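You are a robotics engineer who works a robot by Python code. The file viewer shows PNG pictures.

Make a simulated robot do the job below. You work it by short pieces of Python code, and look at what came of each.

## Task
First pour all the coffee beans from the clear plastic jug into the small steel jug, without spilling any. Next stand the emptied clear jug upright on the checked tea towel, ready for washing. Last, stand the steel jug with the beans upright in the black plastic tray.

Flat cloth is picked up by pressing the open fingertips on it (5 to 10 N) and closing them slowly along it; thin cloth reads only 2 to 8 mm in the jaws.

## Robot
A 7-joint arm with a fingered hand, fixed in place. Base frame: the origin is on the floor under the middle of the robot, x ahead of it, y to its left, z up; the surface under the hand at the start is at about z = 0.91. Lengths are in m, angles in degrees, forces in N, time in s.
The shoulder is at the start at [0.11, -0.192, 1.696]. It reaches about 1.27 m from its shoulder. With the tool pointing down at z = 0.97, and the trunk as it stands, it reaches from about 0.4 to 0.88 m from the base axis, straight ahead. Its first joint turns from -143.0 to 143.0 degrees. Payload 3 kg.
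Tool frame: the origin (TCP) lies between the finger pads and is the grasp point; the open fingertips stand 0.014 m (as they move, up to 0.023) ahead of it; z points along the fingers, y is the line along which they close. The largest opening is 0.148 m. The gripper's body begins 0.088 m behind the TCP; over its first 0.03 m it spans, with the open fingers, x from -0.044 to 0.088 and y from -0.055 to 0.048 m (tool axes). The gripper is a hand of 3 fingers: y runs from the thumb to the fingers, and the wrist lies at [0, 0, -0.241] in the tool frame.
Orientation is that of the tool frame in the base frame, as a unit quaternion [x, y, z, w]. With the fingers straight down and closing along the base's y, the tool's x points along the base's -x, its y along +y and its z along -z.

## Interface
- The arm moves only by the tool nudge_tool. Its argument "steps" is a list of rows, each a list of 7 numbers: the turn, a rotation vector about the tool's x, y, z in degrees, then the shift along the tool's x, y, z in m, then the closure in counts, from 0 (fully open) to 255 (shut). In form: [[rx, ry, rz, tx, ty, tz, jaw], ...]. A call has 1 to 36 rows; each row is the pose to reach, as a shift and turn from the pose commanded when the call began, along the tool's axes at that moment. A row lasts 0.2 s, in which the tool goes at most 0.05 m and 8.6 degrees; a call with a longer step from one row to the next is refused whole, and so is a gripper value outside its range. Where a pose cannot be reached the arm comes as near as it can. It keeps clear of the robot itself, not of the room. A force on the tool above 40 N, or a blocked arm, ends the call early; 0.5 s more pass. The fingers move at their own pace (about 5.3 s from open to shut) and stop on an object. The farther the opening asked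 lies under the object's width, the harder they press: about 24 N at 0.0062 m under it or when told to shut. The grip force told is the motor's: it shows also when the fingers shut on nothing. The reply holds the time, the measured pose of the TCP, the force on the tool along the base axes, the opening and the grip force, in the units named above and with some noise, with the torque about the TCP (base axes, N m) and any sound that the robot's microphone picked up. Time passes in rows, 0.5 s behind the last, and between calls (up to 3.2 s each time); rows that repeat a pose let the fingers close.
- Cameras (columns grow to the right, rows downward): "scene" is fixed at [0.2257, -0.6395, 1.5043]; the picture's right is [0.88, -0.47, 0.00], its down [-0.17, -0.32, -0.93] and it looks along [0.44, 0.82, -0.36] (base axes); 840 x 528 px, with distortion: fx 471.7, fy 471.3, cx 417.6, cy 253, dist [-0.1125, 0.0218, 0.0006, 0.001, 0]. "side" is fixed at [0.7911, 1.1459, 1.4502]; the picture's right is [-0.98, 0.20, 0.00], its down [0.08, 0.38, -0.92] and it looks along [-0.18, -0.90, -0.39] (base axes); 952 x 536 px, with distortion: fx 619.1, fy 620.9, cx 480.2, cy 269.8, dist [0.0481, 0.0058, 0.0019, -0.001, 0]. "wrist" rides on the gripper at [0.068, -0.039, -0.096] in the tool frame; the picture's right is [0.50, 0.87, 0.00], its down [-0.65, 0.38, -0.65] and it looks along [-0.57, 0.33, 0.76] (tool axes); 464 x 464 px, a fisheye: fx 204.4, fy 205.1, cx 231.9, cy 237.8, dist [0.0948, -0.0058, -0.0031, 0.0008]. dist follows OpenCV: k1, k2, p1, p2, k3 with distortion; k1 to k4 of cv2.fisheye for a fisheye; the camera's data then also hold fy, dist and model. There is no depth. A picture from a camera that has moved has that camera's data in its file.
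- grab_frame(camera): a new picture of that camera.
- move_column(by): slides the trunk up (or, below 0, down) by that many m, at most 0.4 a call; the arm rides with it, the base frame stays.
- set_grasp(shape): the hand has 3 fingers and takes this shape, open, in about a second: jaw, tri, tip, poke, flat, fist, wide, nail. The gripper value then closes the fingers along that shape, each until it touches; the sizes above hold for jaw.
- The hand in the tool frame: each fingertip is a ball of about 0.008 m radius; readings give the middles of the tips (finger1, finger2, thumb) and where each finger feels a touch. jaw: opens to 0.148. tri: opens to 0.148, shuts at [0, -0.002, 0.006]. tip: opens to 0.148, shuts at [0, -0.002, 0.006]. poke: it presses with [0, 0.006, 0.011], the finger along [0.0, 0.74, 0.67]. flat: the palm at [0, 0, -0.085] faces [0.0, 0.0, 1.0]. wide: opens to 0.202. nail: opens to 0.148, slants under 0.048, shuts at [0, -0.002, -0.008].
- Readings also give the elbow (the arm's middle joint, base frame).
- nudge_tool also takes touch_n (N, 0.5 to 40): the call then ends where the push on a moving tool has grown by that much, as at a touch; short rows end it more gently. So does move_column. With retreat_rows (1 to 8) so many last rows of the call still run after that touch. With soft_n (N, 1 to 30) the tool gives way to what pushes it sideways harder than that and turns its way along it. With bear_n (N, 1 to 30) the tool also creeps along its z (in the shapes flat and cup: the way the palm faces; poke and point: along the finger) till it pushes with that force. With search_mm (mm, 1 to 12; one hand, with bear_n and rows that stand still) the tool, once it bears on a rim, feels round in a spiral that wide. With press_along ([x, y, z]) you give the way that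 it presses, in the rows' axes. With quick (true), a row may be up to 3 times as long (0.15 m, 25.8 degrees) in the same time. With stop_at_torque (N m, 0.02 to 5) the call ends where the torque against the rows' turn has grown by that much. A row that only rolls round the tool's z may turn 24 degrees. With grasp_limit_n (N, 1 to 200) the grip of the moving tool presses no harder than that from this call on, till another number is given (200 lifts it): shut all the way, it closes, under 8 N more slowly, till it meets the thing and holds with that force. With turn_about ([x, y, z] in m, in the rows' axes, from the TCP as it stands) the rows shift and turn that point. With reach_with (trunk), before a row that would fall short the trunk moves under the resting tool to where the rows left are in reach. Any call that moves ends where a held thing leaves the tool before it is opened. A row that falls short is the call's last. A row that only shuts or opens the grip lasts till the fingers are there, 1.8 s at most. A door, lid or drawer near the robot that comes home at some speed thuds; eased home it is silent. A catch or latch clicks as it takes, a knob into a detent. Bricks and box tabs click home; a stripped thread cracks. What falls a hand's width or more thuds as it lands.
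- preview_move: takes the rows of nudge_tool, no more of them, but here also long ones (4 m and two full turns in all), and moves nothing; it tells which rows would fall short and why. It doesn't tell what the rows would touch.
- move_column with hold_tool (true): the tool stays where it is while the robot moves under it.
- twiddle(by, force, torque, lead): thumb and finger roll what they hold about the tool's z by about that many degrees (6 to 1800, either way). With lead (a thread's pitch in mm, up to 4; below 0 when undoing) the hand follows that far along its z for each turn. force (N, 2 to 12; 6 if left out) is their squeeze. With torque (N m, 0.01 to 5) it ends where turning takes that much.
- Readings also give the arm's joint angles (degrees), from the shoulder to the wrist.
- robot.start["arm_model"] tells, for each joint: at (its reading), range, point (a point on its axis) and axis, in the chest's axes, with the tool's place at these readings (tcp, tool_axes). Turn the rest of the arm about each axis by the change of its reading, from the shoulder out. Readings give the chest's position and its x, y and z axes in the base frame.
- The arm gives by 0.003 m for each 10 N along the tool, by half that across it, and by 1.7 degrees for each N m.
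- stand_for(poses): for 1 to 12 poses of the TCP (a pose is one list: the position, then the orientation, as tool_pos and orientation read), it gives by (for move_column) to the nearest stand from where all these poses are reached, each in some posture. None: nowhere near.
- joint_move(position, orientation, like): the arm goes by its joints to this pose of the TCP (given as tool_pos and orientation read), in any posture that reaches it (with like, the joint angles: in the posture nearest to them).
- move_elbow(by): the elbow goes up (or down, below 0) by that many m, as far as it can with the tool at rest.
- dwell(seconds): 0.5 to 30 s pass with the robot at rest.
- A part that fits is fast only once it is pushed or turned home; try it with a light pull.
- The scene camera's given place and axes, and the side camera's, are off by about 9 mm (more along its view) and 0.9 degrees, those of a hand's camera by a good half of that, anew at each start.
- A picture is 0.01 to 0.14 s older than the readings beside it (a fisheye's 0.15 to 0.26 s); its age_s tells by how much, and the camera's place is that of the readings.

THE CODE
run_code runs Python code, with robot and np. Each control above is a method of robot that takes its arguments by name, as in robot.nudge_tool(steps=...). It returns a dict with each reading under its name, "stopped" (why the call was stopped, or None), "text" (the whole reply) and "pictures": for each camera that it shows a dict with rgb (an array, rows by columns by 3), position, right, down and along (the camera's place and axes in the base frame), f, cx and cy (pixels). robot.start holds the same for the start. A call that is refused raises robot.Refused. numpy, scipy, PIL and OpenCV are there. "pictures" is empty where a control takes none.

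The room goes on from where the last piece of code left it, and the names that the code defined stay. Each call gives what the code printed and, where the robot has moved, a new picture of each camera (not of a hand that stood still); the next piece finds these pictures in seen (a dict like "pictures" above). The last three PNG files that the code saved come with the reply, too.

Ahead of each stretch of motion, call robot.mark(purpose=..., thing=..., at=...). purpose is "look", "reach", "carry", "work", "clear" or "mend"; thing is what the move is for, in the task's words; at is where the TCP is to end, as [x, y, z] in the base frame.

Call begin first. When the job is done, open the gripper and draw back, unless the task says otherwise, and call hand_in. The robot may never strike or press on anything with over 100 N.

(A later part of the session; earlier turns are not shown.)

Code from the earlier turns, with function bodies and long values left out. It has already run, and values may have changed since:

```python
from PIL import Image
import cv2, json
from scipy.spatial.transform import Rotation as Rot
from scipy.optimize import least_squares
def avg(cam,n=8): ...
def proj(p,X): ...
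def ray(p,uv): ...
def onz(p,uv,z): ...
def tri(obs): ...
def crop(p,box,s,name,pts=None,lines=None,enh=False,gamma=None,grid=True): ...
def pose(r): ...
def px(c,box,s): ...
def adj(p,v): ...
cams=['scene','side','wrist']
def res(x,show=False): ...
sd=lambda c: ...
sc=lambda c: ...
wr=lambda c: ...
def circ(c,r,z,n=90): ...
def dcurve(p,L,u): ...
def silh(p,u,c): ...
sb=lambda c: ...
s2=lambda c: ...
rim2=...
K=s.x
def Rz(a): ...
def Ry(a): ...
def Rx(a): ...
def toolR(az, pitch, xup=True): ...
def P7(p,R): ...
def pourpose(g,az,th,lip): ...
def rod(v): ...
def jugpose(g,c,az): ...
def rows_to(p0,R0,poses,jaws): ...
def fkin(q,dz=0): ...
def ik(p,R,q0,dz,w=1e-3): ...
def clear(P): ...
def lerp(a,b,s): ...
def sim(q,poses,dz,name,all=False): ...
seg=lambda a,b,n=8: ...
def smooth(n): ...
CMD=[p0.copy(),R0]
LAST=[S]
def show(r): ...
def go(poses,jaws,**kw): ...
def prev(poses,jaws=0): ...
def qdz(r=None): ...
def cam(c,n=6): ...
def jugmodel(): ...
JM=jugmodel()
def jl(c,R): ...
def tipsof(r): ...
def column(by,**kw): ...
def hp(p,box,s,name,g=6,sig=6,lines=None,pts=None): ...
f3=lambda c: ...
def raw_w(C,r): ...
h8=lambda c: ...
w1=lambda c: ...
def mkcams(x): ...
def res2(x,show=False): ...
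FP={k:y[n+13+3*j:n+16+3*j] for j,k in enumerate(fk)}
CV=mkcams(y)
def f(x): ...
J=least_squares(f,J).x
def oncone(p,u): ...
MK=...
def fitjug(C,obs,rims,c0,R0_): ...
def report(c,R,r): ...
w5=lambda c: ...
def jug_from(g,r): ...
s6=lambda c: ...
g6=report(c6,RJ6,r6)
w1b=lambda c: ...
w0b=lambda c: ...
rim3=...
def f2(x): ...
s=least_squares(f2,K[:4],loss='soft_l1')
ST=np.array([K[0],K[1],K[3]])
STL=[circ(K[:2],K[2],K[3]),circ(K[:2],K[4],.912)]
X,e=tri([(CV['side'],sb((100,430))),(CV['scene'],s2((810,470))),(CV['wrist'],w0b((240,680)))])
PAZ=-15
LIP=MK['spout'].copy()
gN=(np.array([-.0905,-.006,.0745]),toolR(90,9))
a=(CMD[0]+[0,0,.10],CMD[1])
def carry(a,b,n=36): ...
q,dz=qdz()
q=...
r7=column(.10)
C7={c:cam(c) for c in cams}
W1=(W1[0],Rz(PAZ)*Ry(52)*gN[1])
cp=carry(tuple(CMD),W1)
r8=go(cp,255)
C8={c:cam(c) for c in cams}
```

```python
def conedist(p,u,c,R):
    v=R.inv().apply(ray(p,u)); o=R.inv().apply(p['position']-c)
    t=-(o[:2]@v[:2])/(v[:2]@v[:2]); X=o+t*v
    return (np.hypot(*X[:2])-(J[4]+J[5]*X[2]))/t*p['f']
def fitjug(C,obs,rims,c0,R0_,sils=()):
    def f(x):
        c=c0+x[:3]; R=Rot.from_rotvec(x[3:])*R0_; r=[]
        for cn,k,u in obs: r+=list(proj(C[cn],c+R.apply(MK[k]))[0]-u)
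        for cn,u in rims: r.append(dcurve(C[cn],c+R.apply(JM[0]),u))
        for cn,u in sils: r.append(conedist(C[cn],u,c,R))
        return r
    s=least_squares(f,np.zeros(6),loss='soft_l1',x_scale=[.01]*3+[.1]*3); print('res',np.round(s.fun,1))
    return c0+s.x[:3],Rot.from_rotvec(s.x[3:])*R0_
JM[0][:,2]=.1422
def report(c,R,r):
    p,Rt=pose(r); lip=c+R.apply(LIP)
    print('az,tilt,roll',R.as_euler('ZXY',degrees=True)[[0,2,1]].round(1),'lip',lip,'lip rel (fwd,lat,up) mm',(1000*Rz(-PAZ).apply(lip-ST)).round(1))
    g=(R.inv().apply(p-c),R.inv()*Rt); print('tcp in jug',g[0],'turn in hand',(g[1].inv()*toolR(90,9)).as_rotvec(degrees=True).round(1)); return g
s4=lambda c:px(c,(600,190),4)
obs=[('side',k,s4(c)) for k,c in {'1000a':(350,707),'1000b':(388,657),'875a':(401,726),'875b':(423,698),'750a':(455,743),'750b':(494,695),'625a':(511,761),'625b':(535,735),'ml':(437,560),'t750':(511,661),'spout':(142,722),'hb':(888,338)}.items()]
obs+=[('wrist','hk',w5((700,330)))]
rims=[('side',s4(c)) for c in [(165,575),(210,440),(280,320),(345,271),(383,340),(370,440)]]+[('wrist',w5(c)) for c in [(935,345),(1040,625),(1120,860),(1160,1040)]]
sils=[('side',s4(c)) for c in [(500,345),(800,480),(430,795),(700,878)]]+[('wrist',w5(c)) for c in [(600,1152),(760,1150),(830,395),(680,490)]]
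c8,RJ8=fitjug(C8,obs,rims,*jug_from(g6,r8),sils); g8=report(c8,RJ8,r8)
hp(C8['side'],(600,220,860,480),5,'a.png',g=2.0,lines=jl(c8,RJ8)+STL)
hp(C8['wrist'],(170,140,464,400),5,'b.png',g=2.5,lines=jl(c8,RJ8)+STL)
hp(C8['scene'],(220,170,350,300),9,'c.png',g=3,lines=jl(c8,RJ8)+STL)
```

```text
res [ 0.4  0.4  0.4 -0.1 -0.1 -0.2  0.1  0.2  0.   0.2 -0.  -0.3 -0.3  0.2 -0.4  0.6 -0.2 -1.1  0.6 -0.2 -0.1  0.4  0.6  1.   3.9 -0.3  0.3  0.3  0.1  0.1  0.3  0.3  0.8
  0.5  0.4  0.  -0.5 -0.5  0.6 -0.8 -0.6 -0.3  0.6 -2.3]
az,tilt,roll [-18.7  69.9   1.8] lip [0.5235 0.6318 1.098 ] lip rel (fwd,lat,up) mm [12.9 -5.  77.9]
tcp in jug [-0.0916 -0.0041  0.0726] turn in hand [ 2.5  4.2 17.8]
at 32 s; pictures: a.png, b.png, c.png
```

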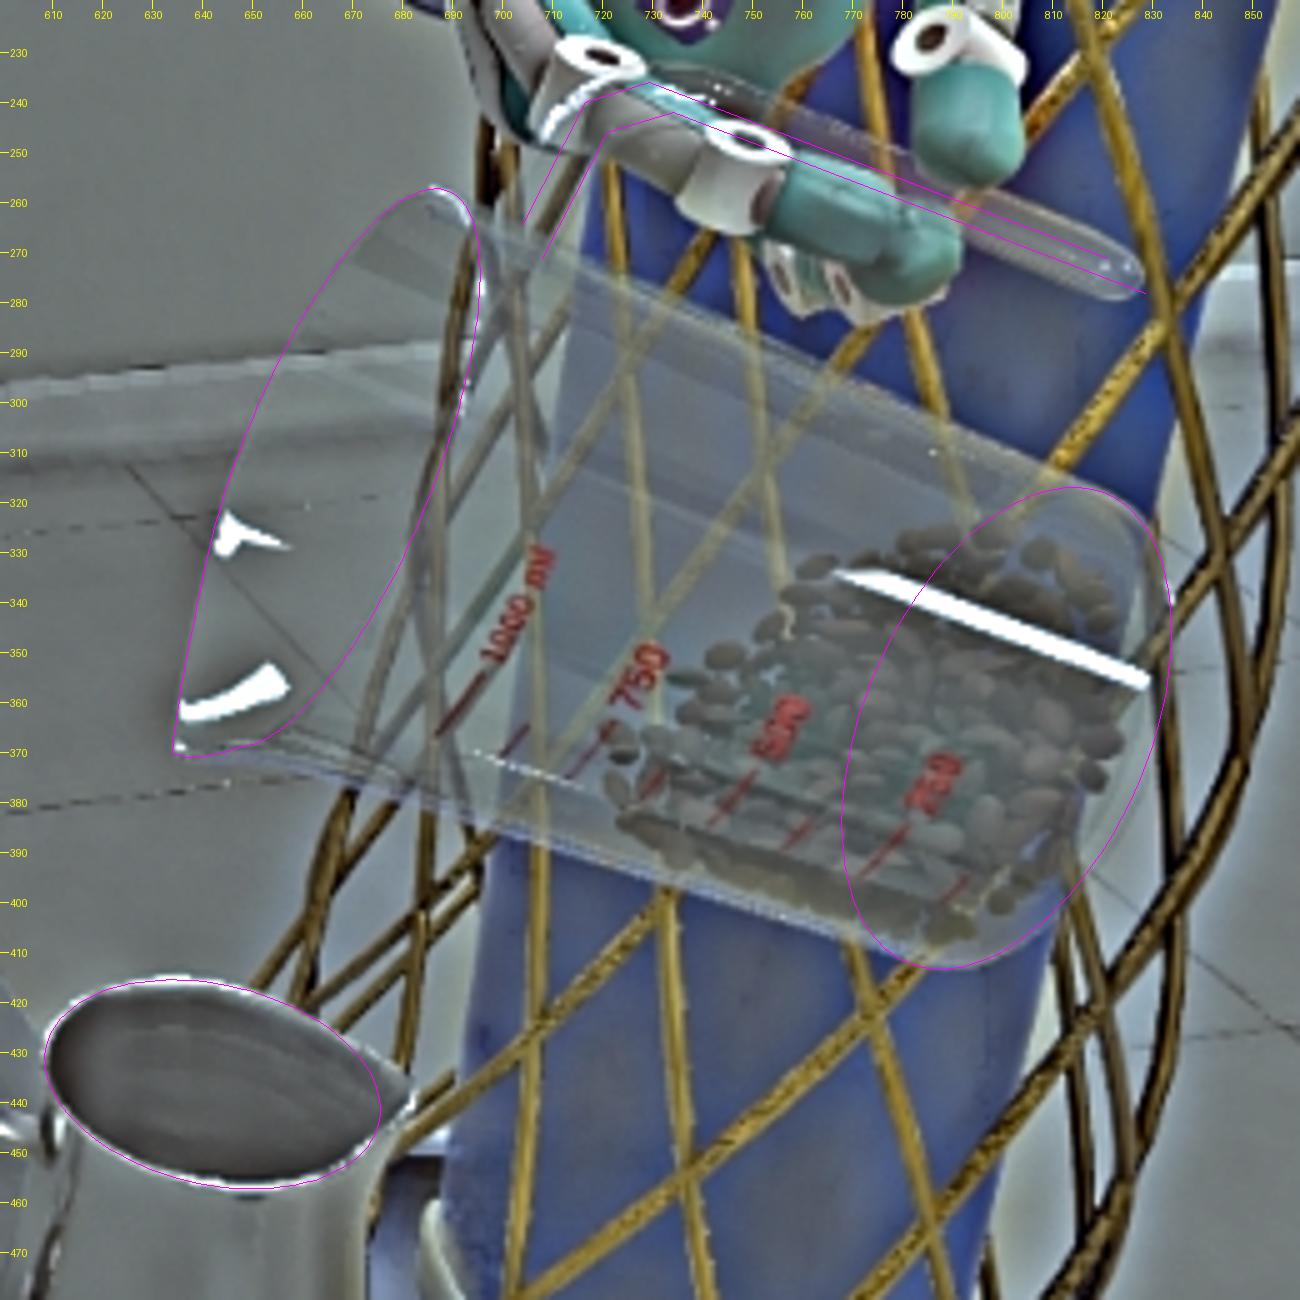

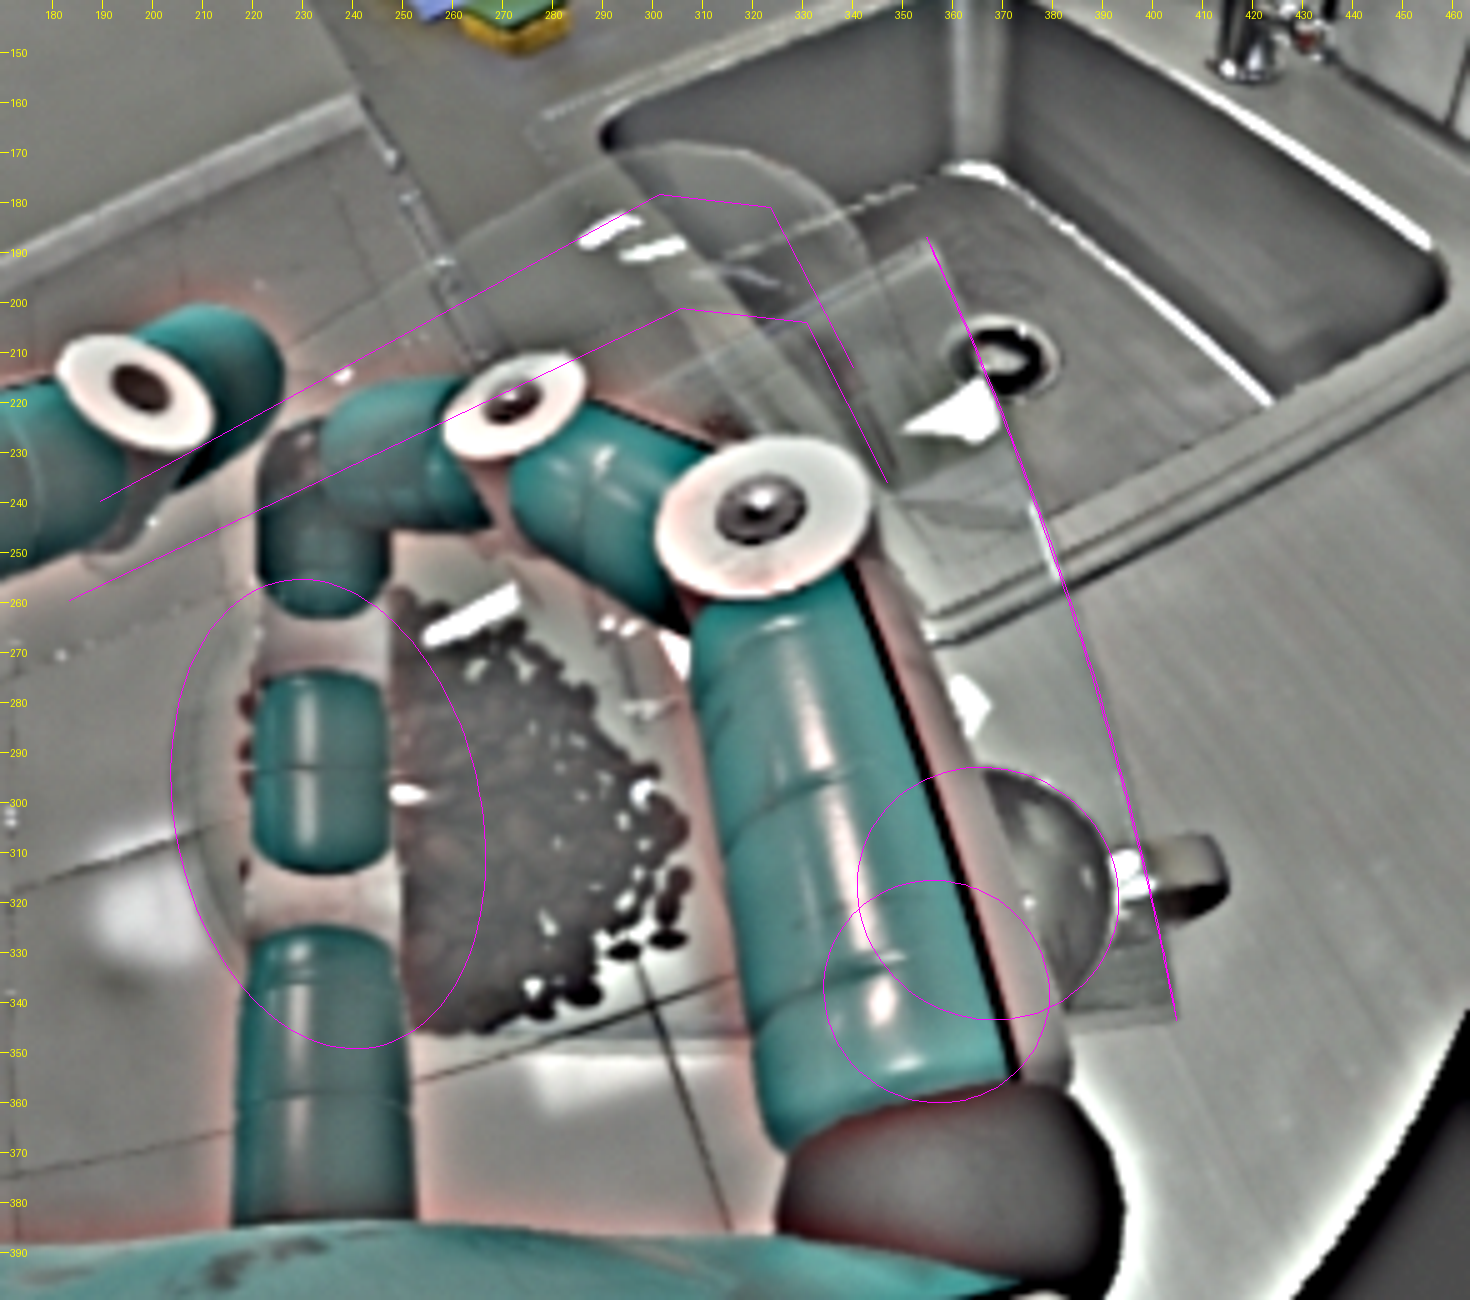

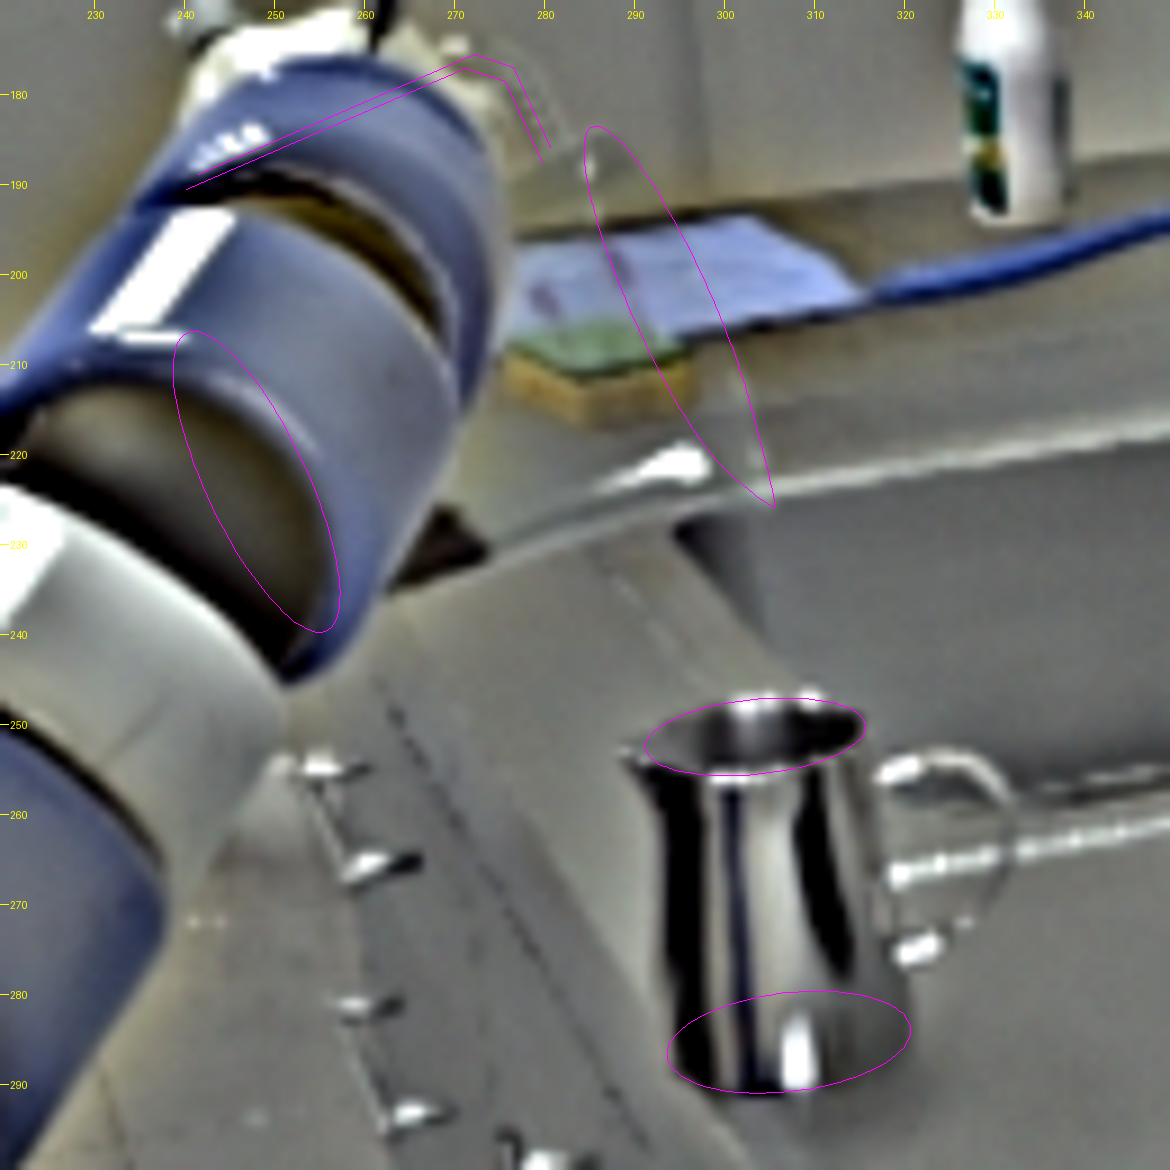

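```python
SR=circ([0,0],K[2],0,181); aa=np.abs((np.degrees(np.arctan2(SR[:,1],SR[:,0]))-164+180)%360-180); w_=np.clip(1-aa/45,0,1)**1.7
SR[:,:2]*=(1+w_*(.0445/K[2]-1))[:,None]; SR[:,2]=-.003*w_; SR=SR+ST
def jugpose_lip(az,th,rel):
    R=Rz(az)*Ry(th); lip=ST+Rz(PAZ).apply(rel); return lip-R.apply(LIP),R
def gap(c,R):
    X=R.inv().apply(SR-c); a=np.abs(np.degrees(np.arctan2(X[:,1],X[:,0]))); z=np.clip(X[:,2],0,.1425)
    rr=J[4]+J[5]*z+.0015*(z>.138)+.0128*np.clip(1-a/36,0,1)**1.7*np.clip((z-.105)/.0375,0,1)**1.5
    dr=np.hypot(X[:,0],X[:,1])-rr; dz=X[:,2]-z
    return np.where(dz>0,np.hypot(np.maximum(dr,0),dz),dr).min()
for th in (76,82,90,100,110,120):
    print(th,[[round(1000*gap(*jugpose_lip(-17,th,[f,0,u])),1) for u in (.004,0,-.004,-.008)] for f in (-.015,-.008,0)].__repr__().replace('np.float64',''))
def withsag(g,d): return (g[0],g[1]*Rot.from_rotvec([0,0,-d],degrees=True))
def hand(g,c,R): return c+R.apply(g[0]),R*g[1]
def pourpath(g,th0,th1,rel0,rel1,dsag,n,az=-17,ease=True):
    a=hand(g,*jugpose_lip(az,th0,rel0)); dp=CMD[0]-a[0]; dR=(CMD[1]*a[1].inv()).as_rotvec()
    off=CMD[0]-pose(LAST[0])[0]
    out=[]
    for s in (smooth(n) if ease else np.linspace(0,1,n+1)[1:]):
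        p,R=hand(withsag(g,dsag*s),*jugpose_lip(az,th0+(th1-th0)*s,np.array(rel0)+(np.array(rel1)-rel0)*s))
        out.append((p+dp*(1-s)+off*s,Rot.from_rotvec(dR*(1-s))*R))
    return out
def liprel(c,R): return Rz(-PAZ).apply(c+R.apply(LIP)-ST)
pp=pourpath(g8,69.9,81,liprel(c8,RJ8),[-.009,0,.008],-1.8,16); print(pp[-1][0]); prev(pp,255)
```

```text
76 [[(13.7), (9.6), (5.5), (1.4)], [(13.4), (9.4), (5.4), (1.3)], [(12.0), (8.1), (4.1), (0.2)]]
82 [[(16.2), (12.2), (8.2), (4.2)], [(16.8), (12.8), (8.8), (4.8)], [(16.4), (12.4), (8.5), (4.5)]]
90 [[(18.8), (15.0), (11.2), (7.4)], [(20.3), (16.5), (12.7), (8.8)], [(21.7), (17.8), (13.9), (10.0)]]
100 [[(19.7), (16.4), (13.2), (10.1)], [(21.1), (17.9), (14.6), (11.4)], [(21.4), (18.1), (14.8), (11.5)]]
110 [[(19.4), (16.2), (13.1), (9.9)], [(20.6), (17.3), (14.0), (10.7)], [(20.4), (17.0), (13.7), (10.3)]]
120 [[(18.9), (15.6), (12.4), (9.1)], [(19.6), (16.1), (12.8), (9.4)], [(18.9), (15.5), (12.0), (8.6)]]
[0.4148 0.6643 1.1761]
max step 0.004629991417022941 1.2187536271198052
every row is in reach
fingertips at the last pose, as now bent (base frame): [[0.418, 0.664, 1.171], [0.409, 0.67, 1.17], [0.407, 0.671, 1.189]]
at 32 s; pictures: scene, wrist, side
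```

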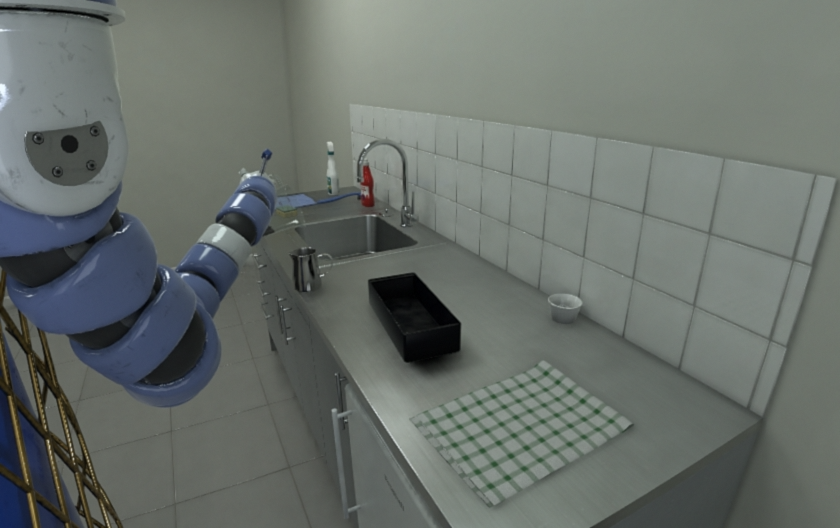

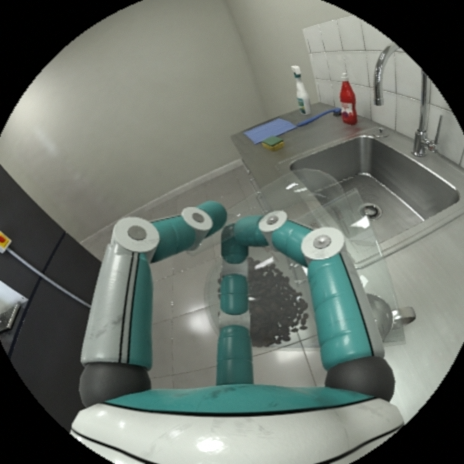

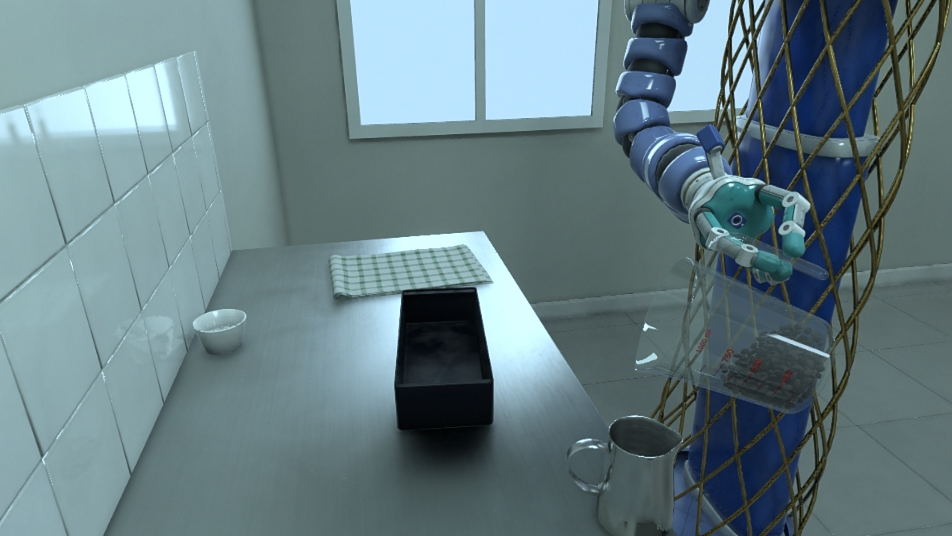

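```python
from scipy.ndimage import map_coordinates
from scipy.optimize import minimize
def redness(p,sig):
    a=p['rgb'].astype(float); r=np.clip(a[...,0]-a[...,1]+8,0,40)*np.clip((a[...,2]-a[...,1]+8)/8,0,1)
    return cv2.GaussianBlur(r,(0,0),sig)
def backproj(p,u,c,R):
    v=R.inv().apply(ray(p,u)); o=R.inv().apply(p['position']-c); ts=np.linspace(.4,1.1,3501); X=o+ts[:,None]*v
    d=np.hypot(X[:,0],X[:,1])-(J[4]+J[5]*X[:,2]); i=np.argmax(d<0); return X[i] if d[i]<0 else None
rd=redness(C8['side'],.5); vs,us=np.nonzero(rd[320:405,680:800]>9)
RP=[backproj(C8['side'],(u+680,v+320),c8,RJ8) for u,v in zip(us,vs)]; RP=np.array([X for X in RP if X is not None]); print(len(RP))
def track(C,r,g):
    p,Rt=pose(r); c0,R0_=jug_from(g,r); x=np.zeros(6)
    def ps(x):
        R=Rot.from_rotvec(np.radians(x[3:]))*R0_; return p+x[:3]/1000-R.apply(g[0]),R
    for sig in (4,2,.9):
        im=redness(C['side'],sig); im/=np.percentile(im[300:480,560:860],99.7)
        def f(x):
            c,R=ps(x); u=proj(C['side'],c+R.apply(RP))
            return -200*map_coordinates(im,[u[:,1],u[:,0]],order=1).mean()+.5*((x[:3]/1.2)**2).sum()+.5*((x[3:]/3)**2).sum()
        x=minimize(f,x,method='Powell').x
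    print('fit',x.round(2)); return ps(x)
def look(r,g):
    C={c:cam(c) for c in cams}; c,R=track(C,r,g); g=report(c,R,r); print('gap mm',round(1000*gap(c,R),1))
    hp(C['side'],(560,270,860,536),5,'a.png',g=1.6,lines=jl(c,R)+[SR])
    hp(C['wrist'],(220,170,464,400),6,'b.png',g=2,lines=jl(c,R)+[SR],pts=[c+R.apply(LIP)])
    hp(C['scene'],(240,180,360,300),8,'c.png',g=2.5,lines=jl(c,R)+[SR])
    return C,c,R,g
robot.mark(purpose='work',thing='pour the coffee beans from the clear plastic jug into the small steel jug',at=[0.53,0.63,1.195])
r9=go(pp,255)
C9,c9,RJ9,g9=look(r9,withsag(g8,-1.8))
```

```text
430
time_s: 37.0
tool_pos: [0.4123, 0.6641, 1.1771]
orientation: [0.726, 0.128, 0.171, -0.654]
ft_force: [0.0, 0.6, -2.1]
torque: [-0.01, 0.02, 0.01]
gripper_width: 0.0116
grasp_force: 24.1
shape: jaw
fingertips: [[0.003, 0.0072, 0.0009], [-0.0058, 0.0055, 0.0057], [-0.0001, -0.0143, 0.0048]]
touch: [-, [-0.0028, 0.0031, 0.0048], [-0.0007, -0.0089, 0.0052]]
joint angles: [-31.5, 9.5, -29.4, 19.1, 8.9, -16.0, 99.0]
elbow: [0.2294, 0.1881, 1.1246]
joints allow a turn about the tool's z of: [80.0, -310.0]
trunk travel left (down, up): [-0.664, 0.226]
chest position: [0.0001, 0.0013, 1.4593]
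chest axes: [[1.0, 0.0, -0.0008], [0.0, 1.0, -0.0004], [0.0008, 0.0004, 1.0]]
err mm [-2.5 -0.2  1. ] deg [0.05 0.02 0.17]
fit [-1.24  0.69  0.05 -3.57  2.59 -1.8 ]
az,tilt,roll [-18.6  82.4  -4.1] lip [0.4939 0.63   1.0244] lip rel (fwd,lat,up) mm [-15.1 -14.4   4.3]
tcp in jug [-0.0914 -0.0044  0.074 ] turn in hand [-1.7  4.7 18.2]
gap mm 13.2
at 38 s; pictures: scene, wrist, side, a.png, b.png, c.png
```

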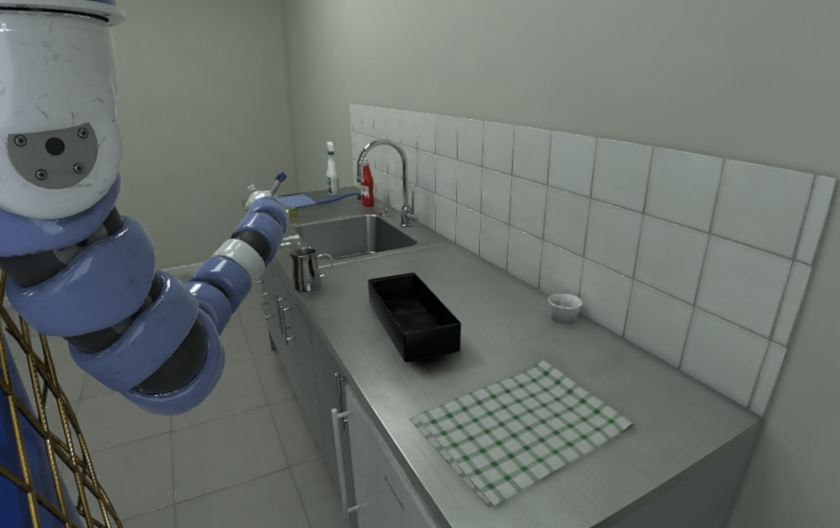

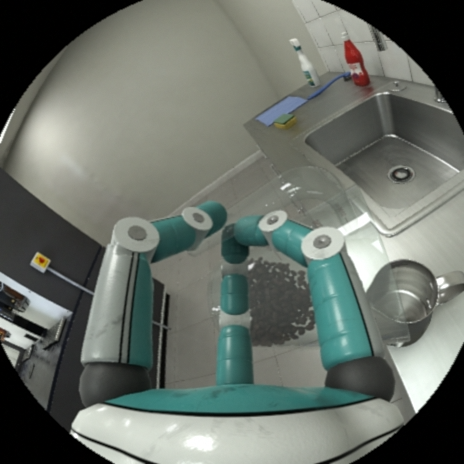

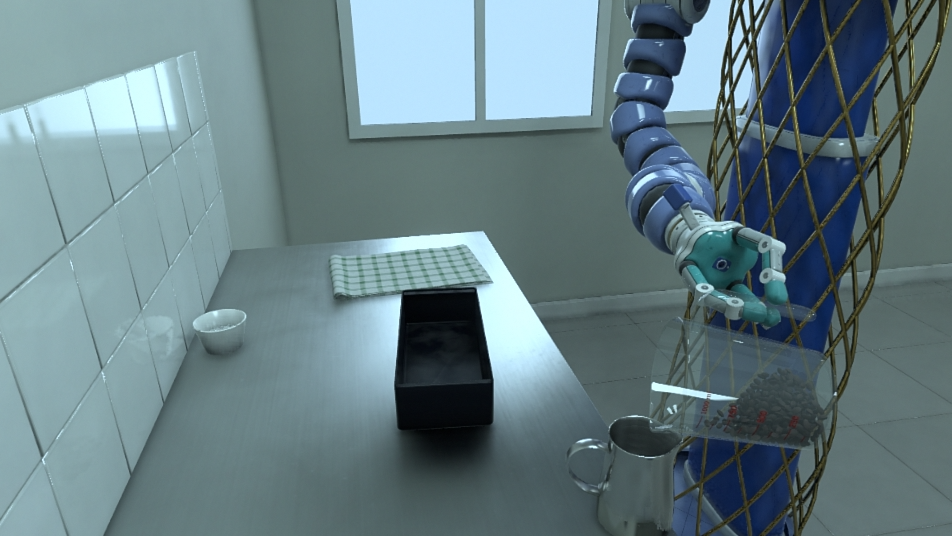

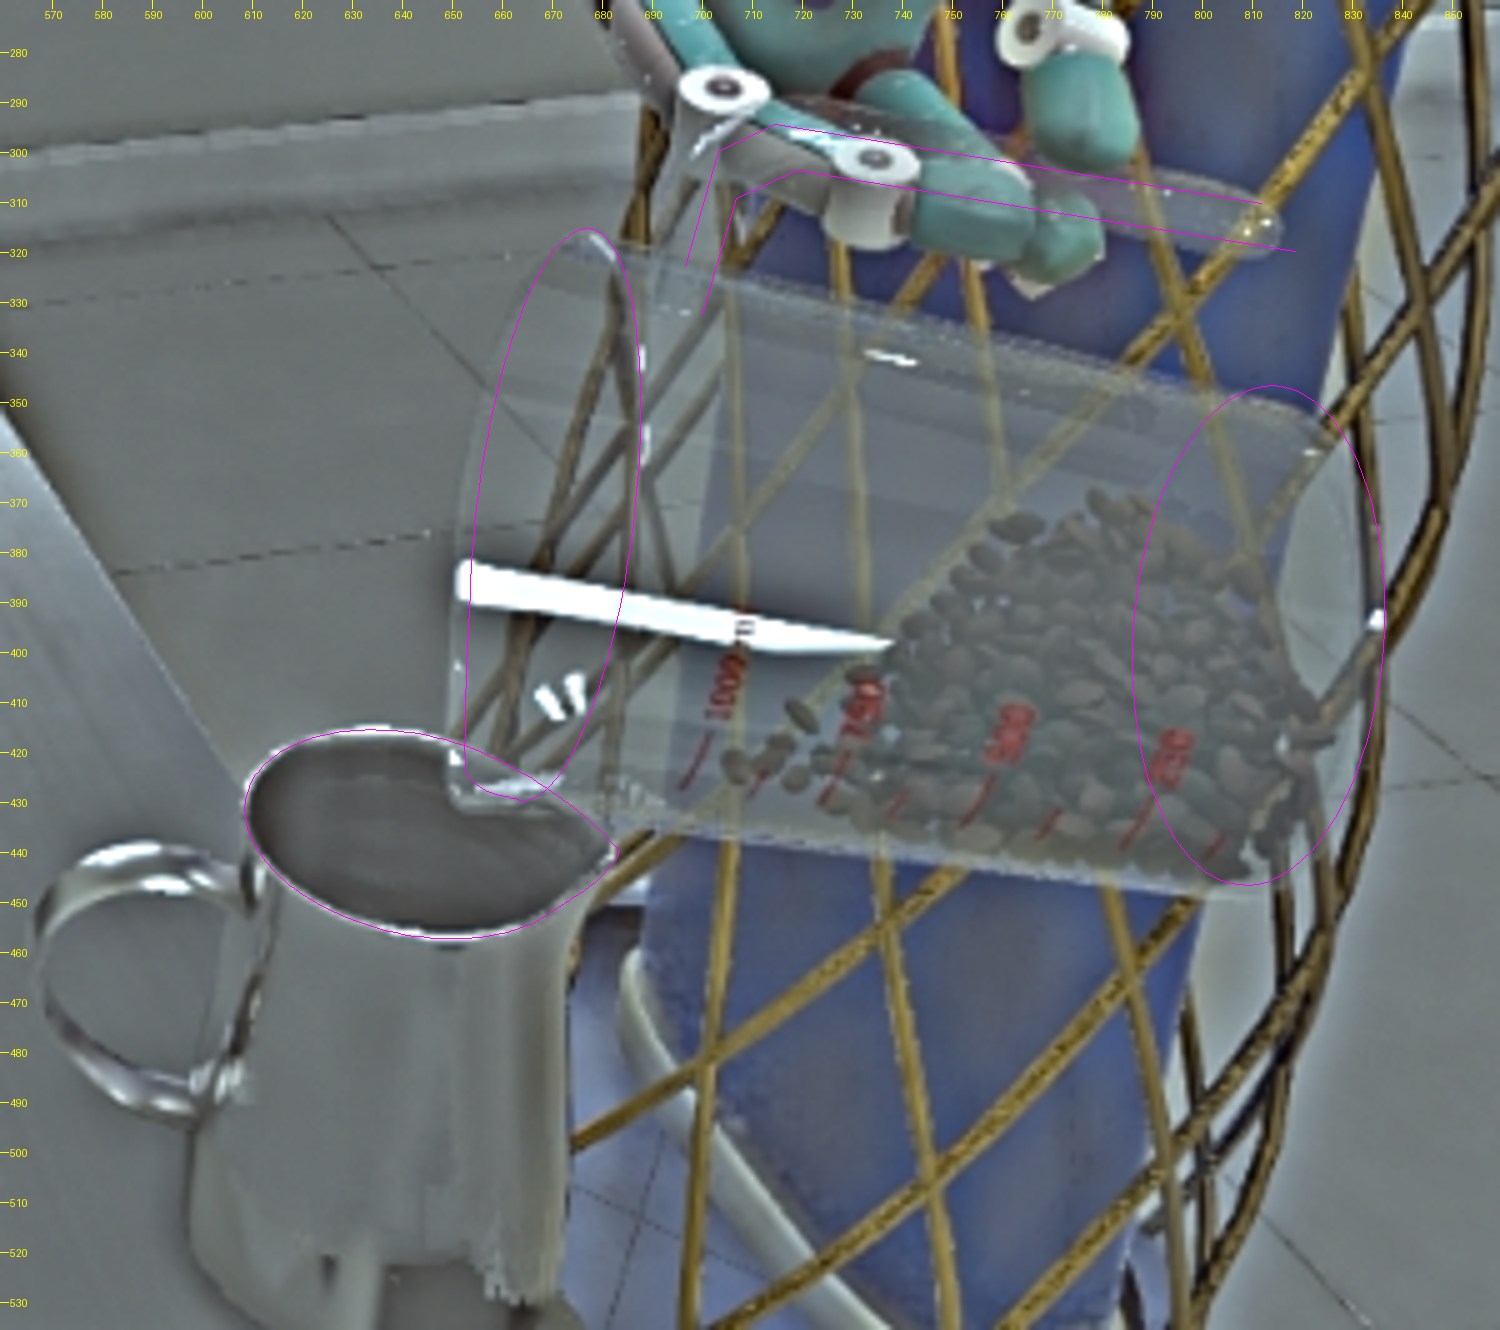

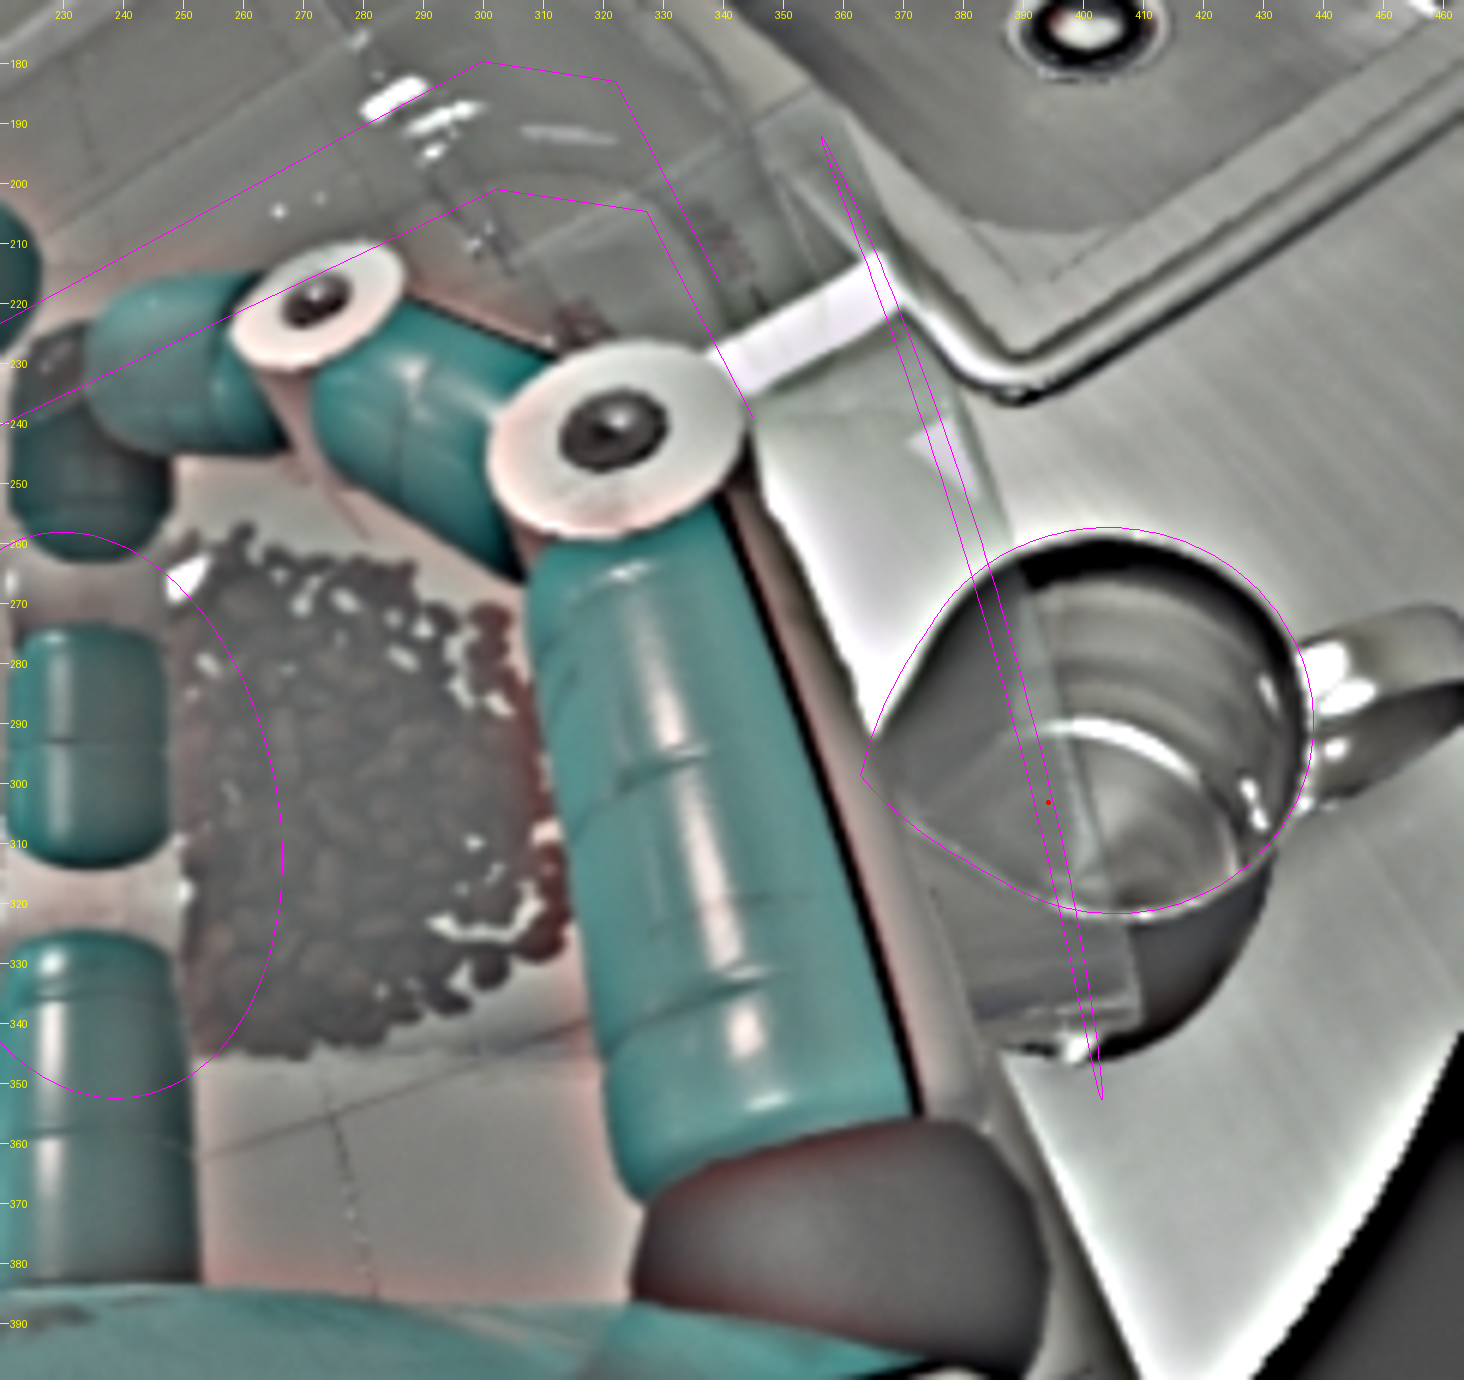

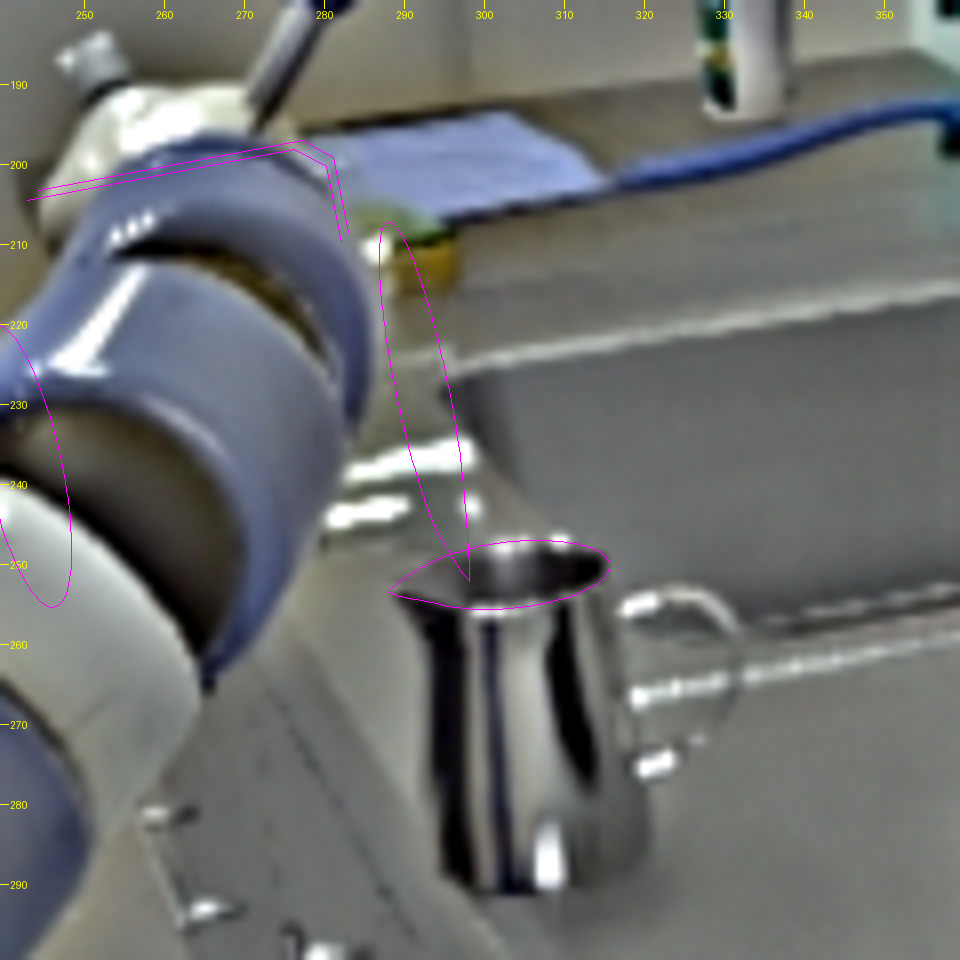

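```python
S5=lambda c:px(c,(560,270),5); W6=lambda c:px(c,(220,170),6)
obs=[('side',k,S5(c)) for k,c in {'1000a':(680,790),'1000b':(709,733),'875a':(750,798),'750a':(819,807),'750b':(846,753),'625a':(888,817),'625b':(906,788),'t750':(866,708),'hb':(1260,226)}.items()]
rims=[('side',S5(c)) for c in [(455,580),(449,700),(451,795),(480,420),(520,310),(580,230),(643,360),(645,440)]]+[('wrist',W6(c)) for c in [(822,88),(965,410),(1030,580),(1075,735),(1120,915),(1140,1010)]]
sils=[('side',S5(c)) for c in [(780,280),(1100,352),(1270,398),(700,835),(950,866),(1150,891)]]+[('wrist',W6(c)) for c in [(400,1064),(530,1050),(780,112),(570,228)]]
c9,RJ9=fitjug(C9,obs,rims,*jug_from(withsag(g8,-1.8),r9),sils); g9=report(c9,RJ9,r9); print(gap(c9,RJ9))
def views(C,c,R):
    hp(C['side'],(560,270,860,536),5,'a.png',g=1.6,lines=jl(c,R)+[SR],pts=[c+R.apply(MK[k]) for k in MK])
    hp(C['wrist'],(220,170,464,400),6,'b.png',g=2,lines=jl(c,R)+[SR],pts=[c+R.apply(LIP)])
views(C9,c9,RJ9)
Image.fromarray((redness(C9['side'],.9)[300:480,560:860]*6).astype(np.uint8)).resize((1200,720)).save('c.png')
```

```text
res [ 0.7 -0.3  1.  -0.6 -0.6 -0.1 -0.3  0.1  0.6 -0.4 -0.   0.   0.5  0.3 -0.5  0.5 -0.3  1.   0.2  0.   0.2  0.5  1.3  0.2  0.9  1.1  0.   0.2  0.5  0.2  0.3  0.7  0.7
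  1.3  0.3  1.1  0.4 -0.1 -0.2 -1.8 -1.4 -1.4]
az,tilt,roll [-17.4  81.   -0.9] lip [0.5029 0.64   1.028 ] lip rel (fwd,lat,up) mm [-9.  -2.5  8. ]
tcp in jug [-0.0901 -0.0062  0.072 ] turn in hand [ 1.4  4.5 16.2]
0.019972379999396446
at 38 s; pictures: a.png, b.png, c.png
```

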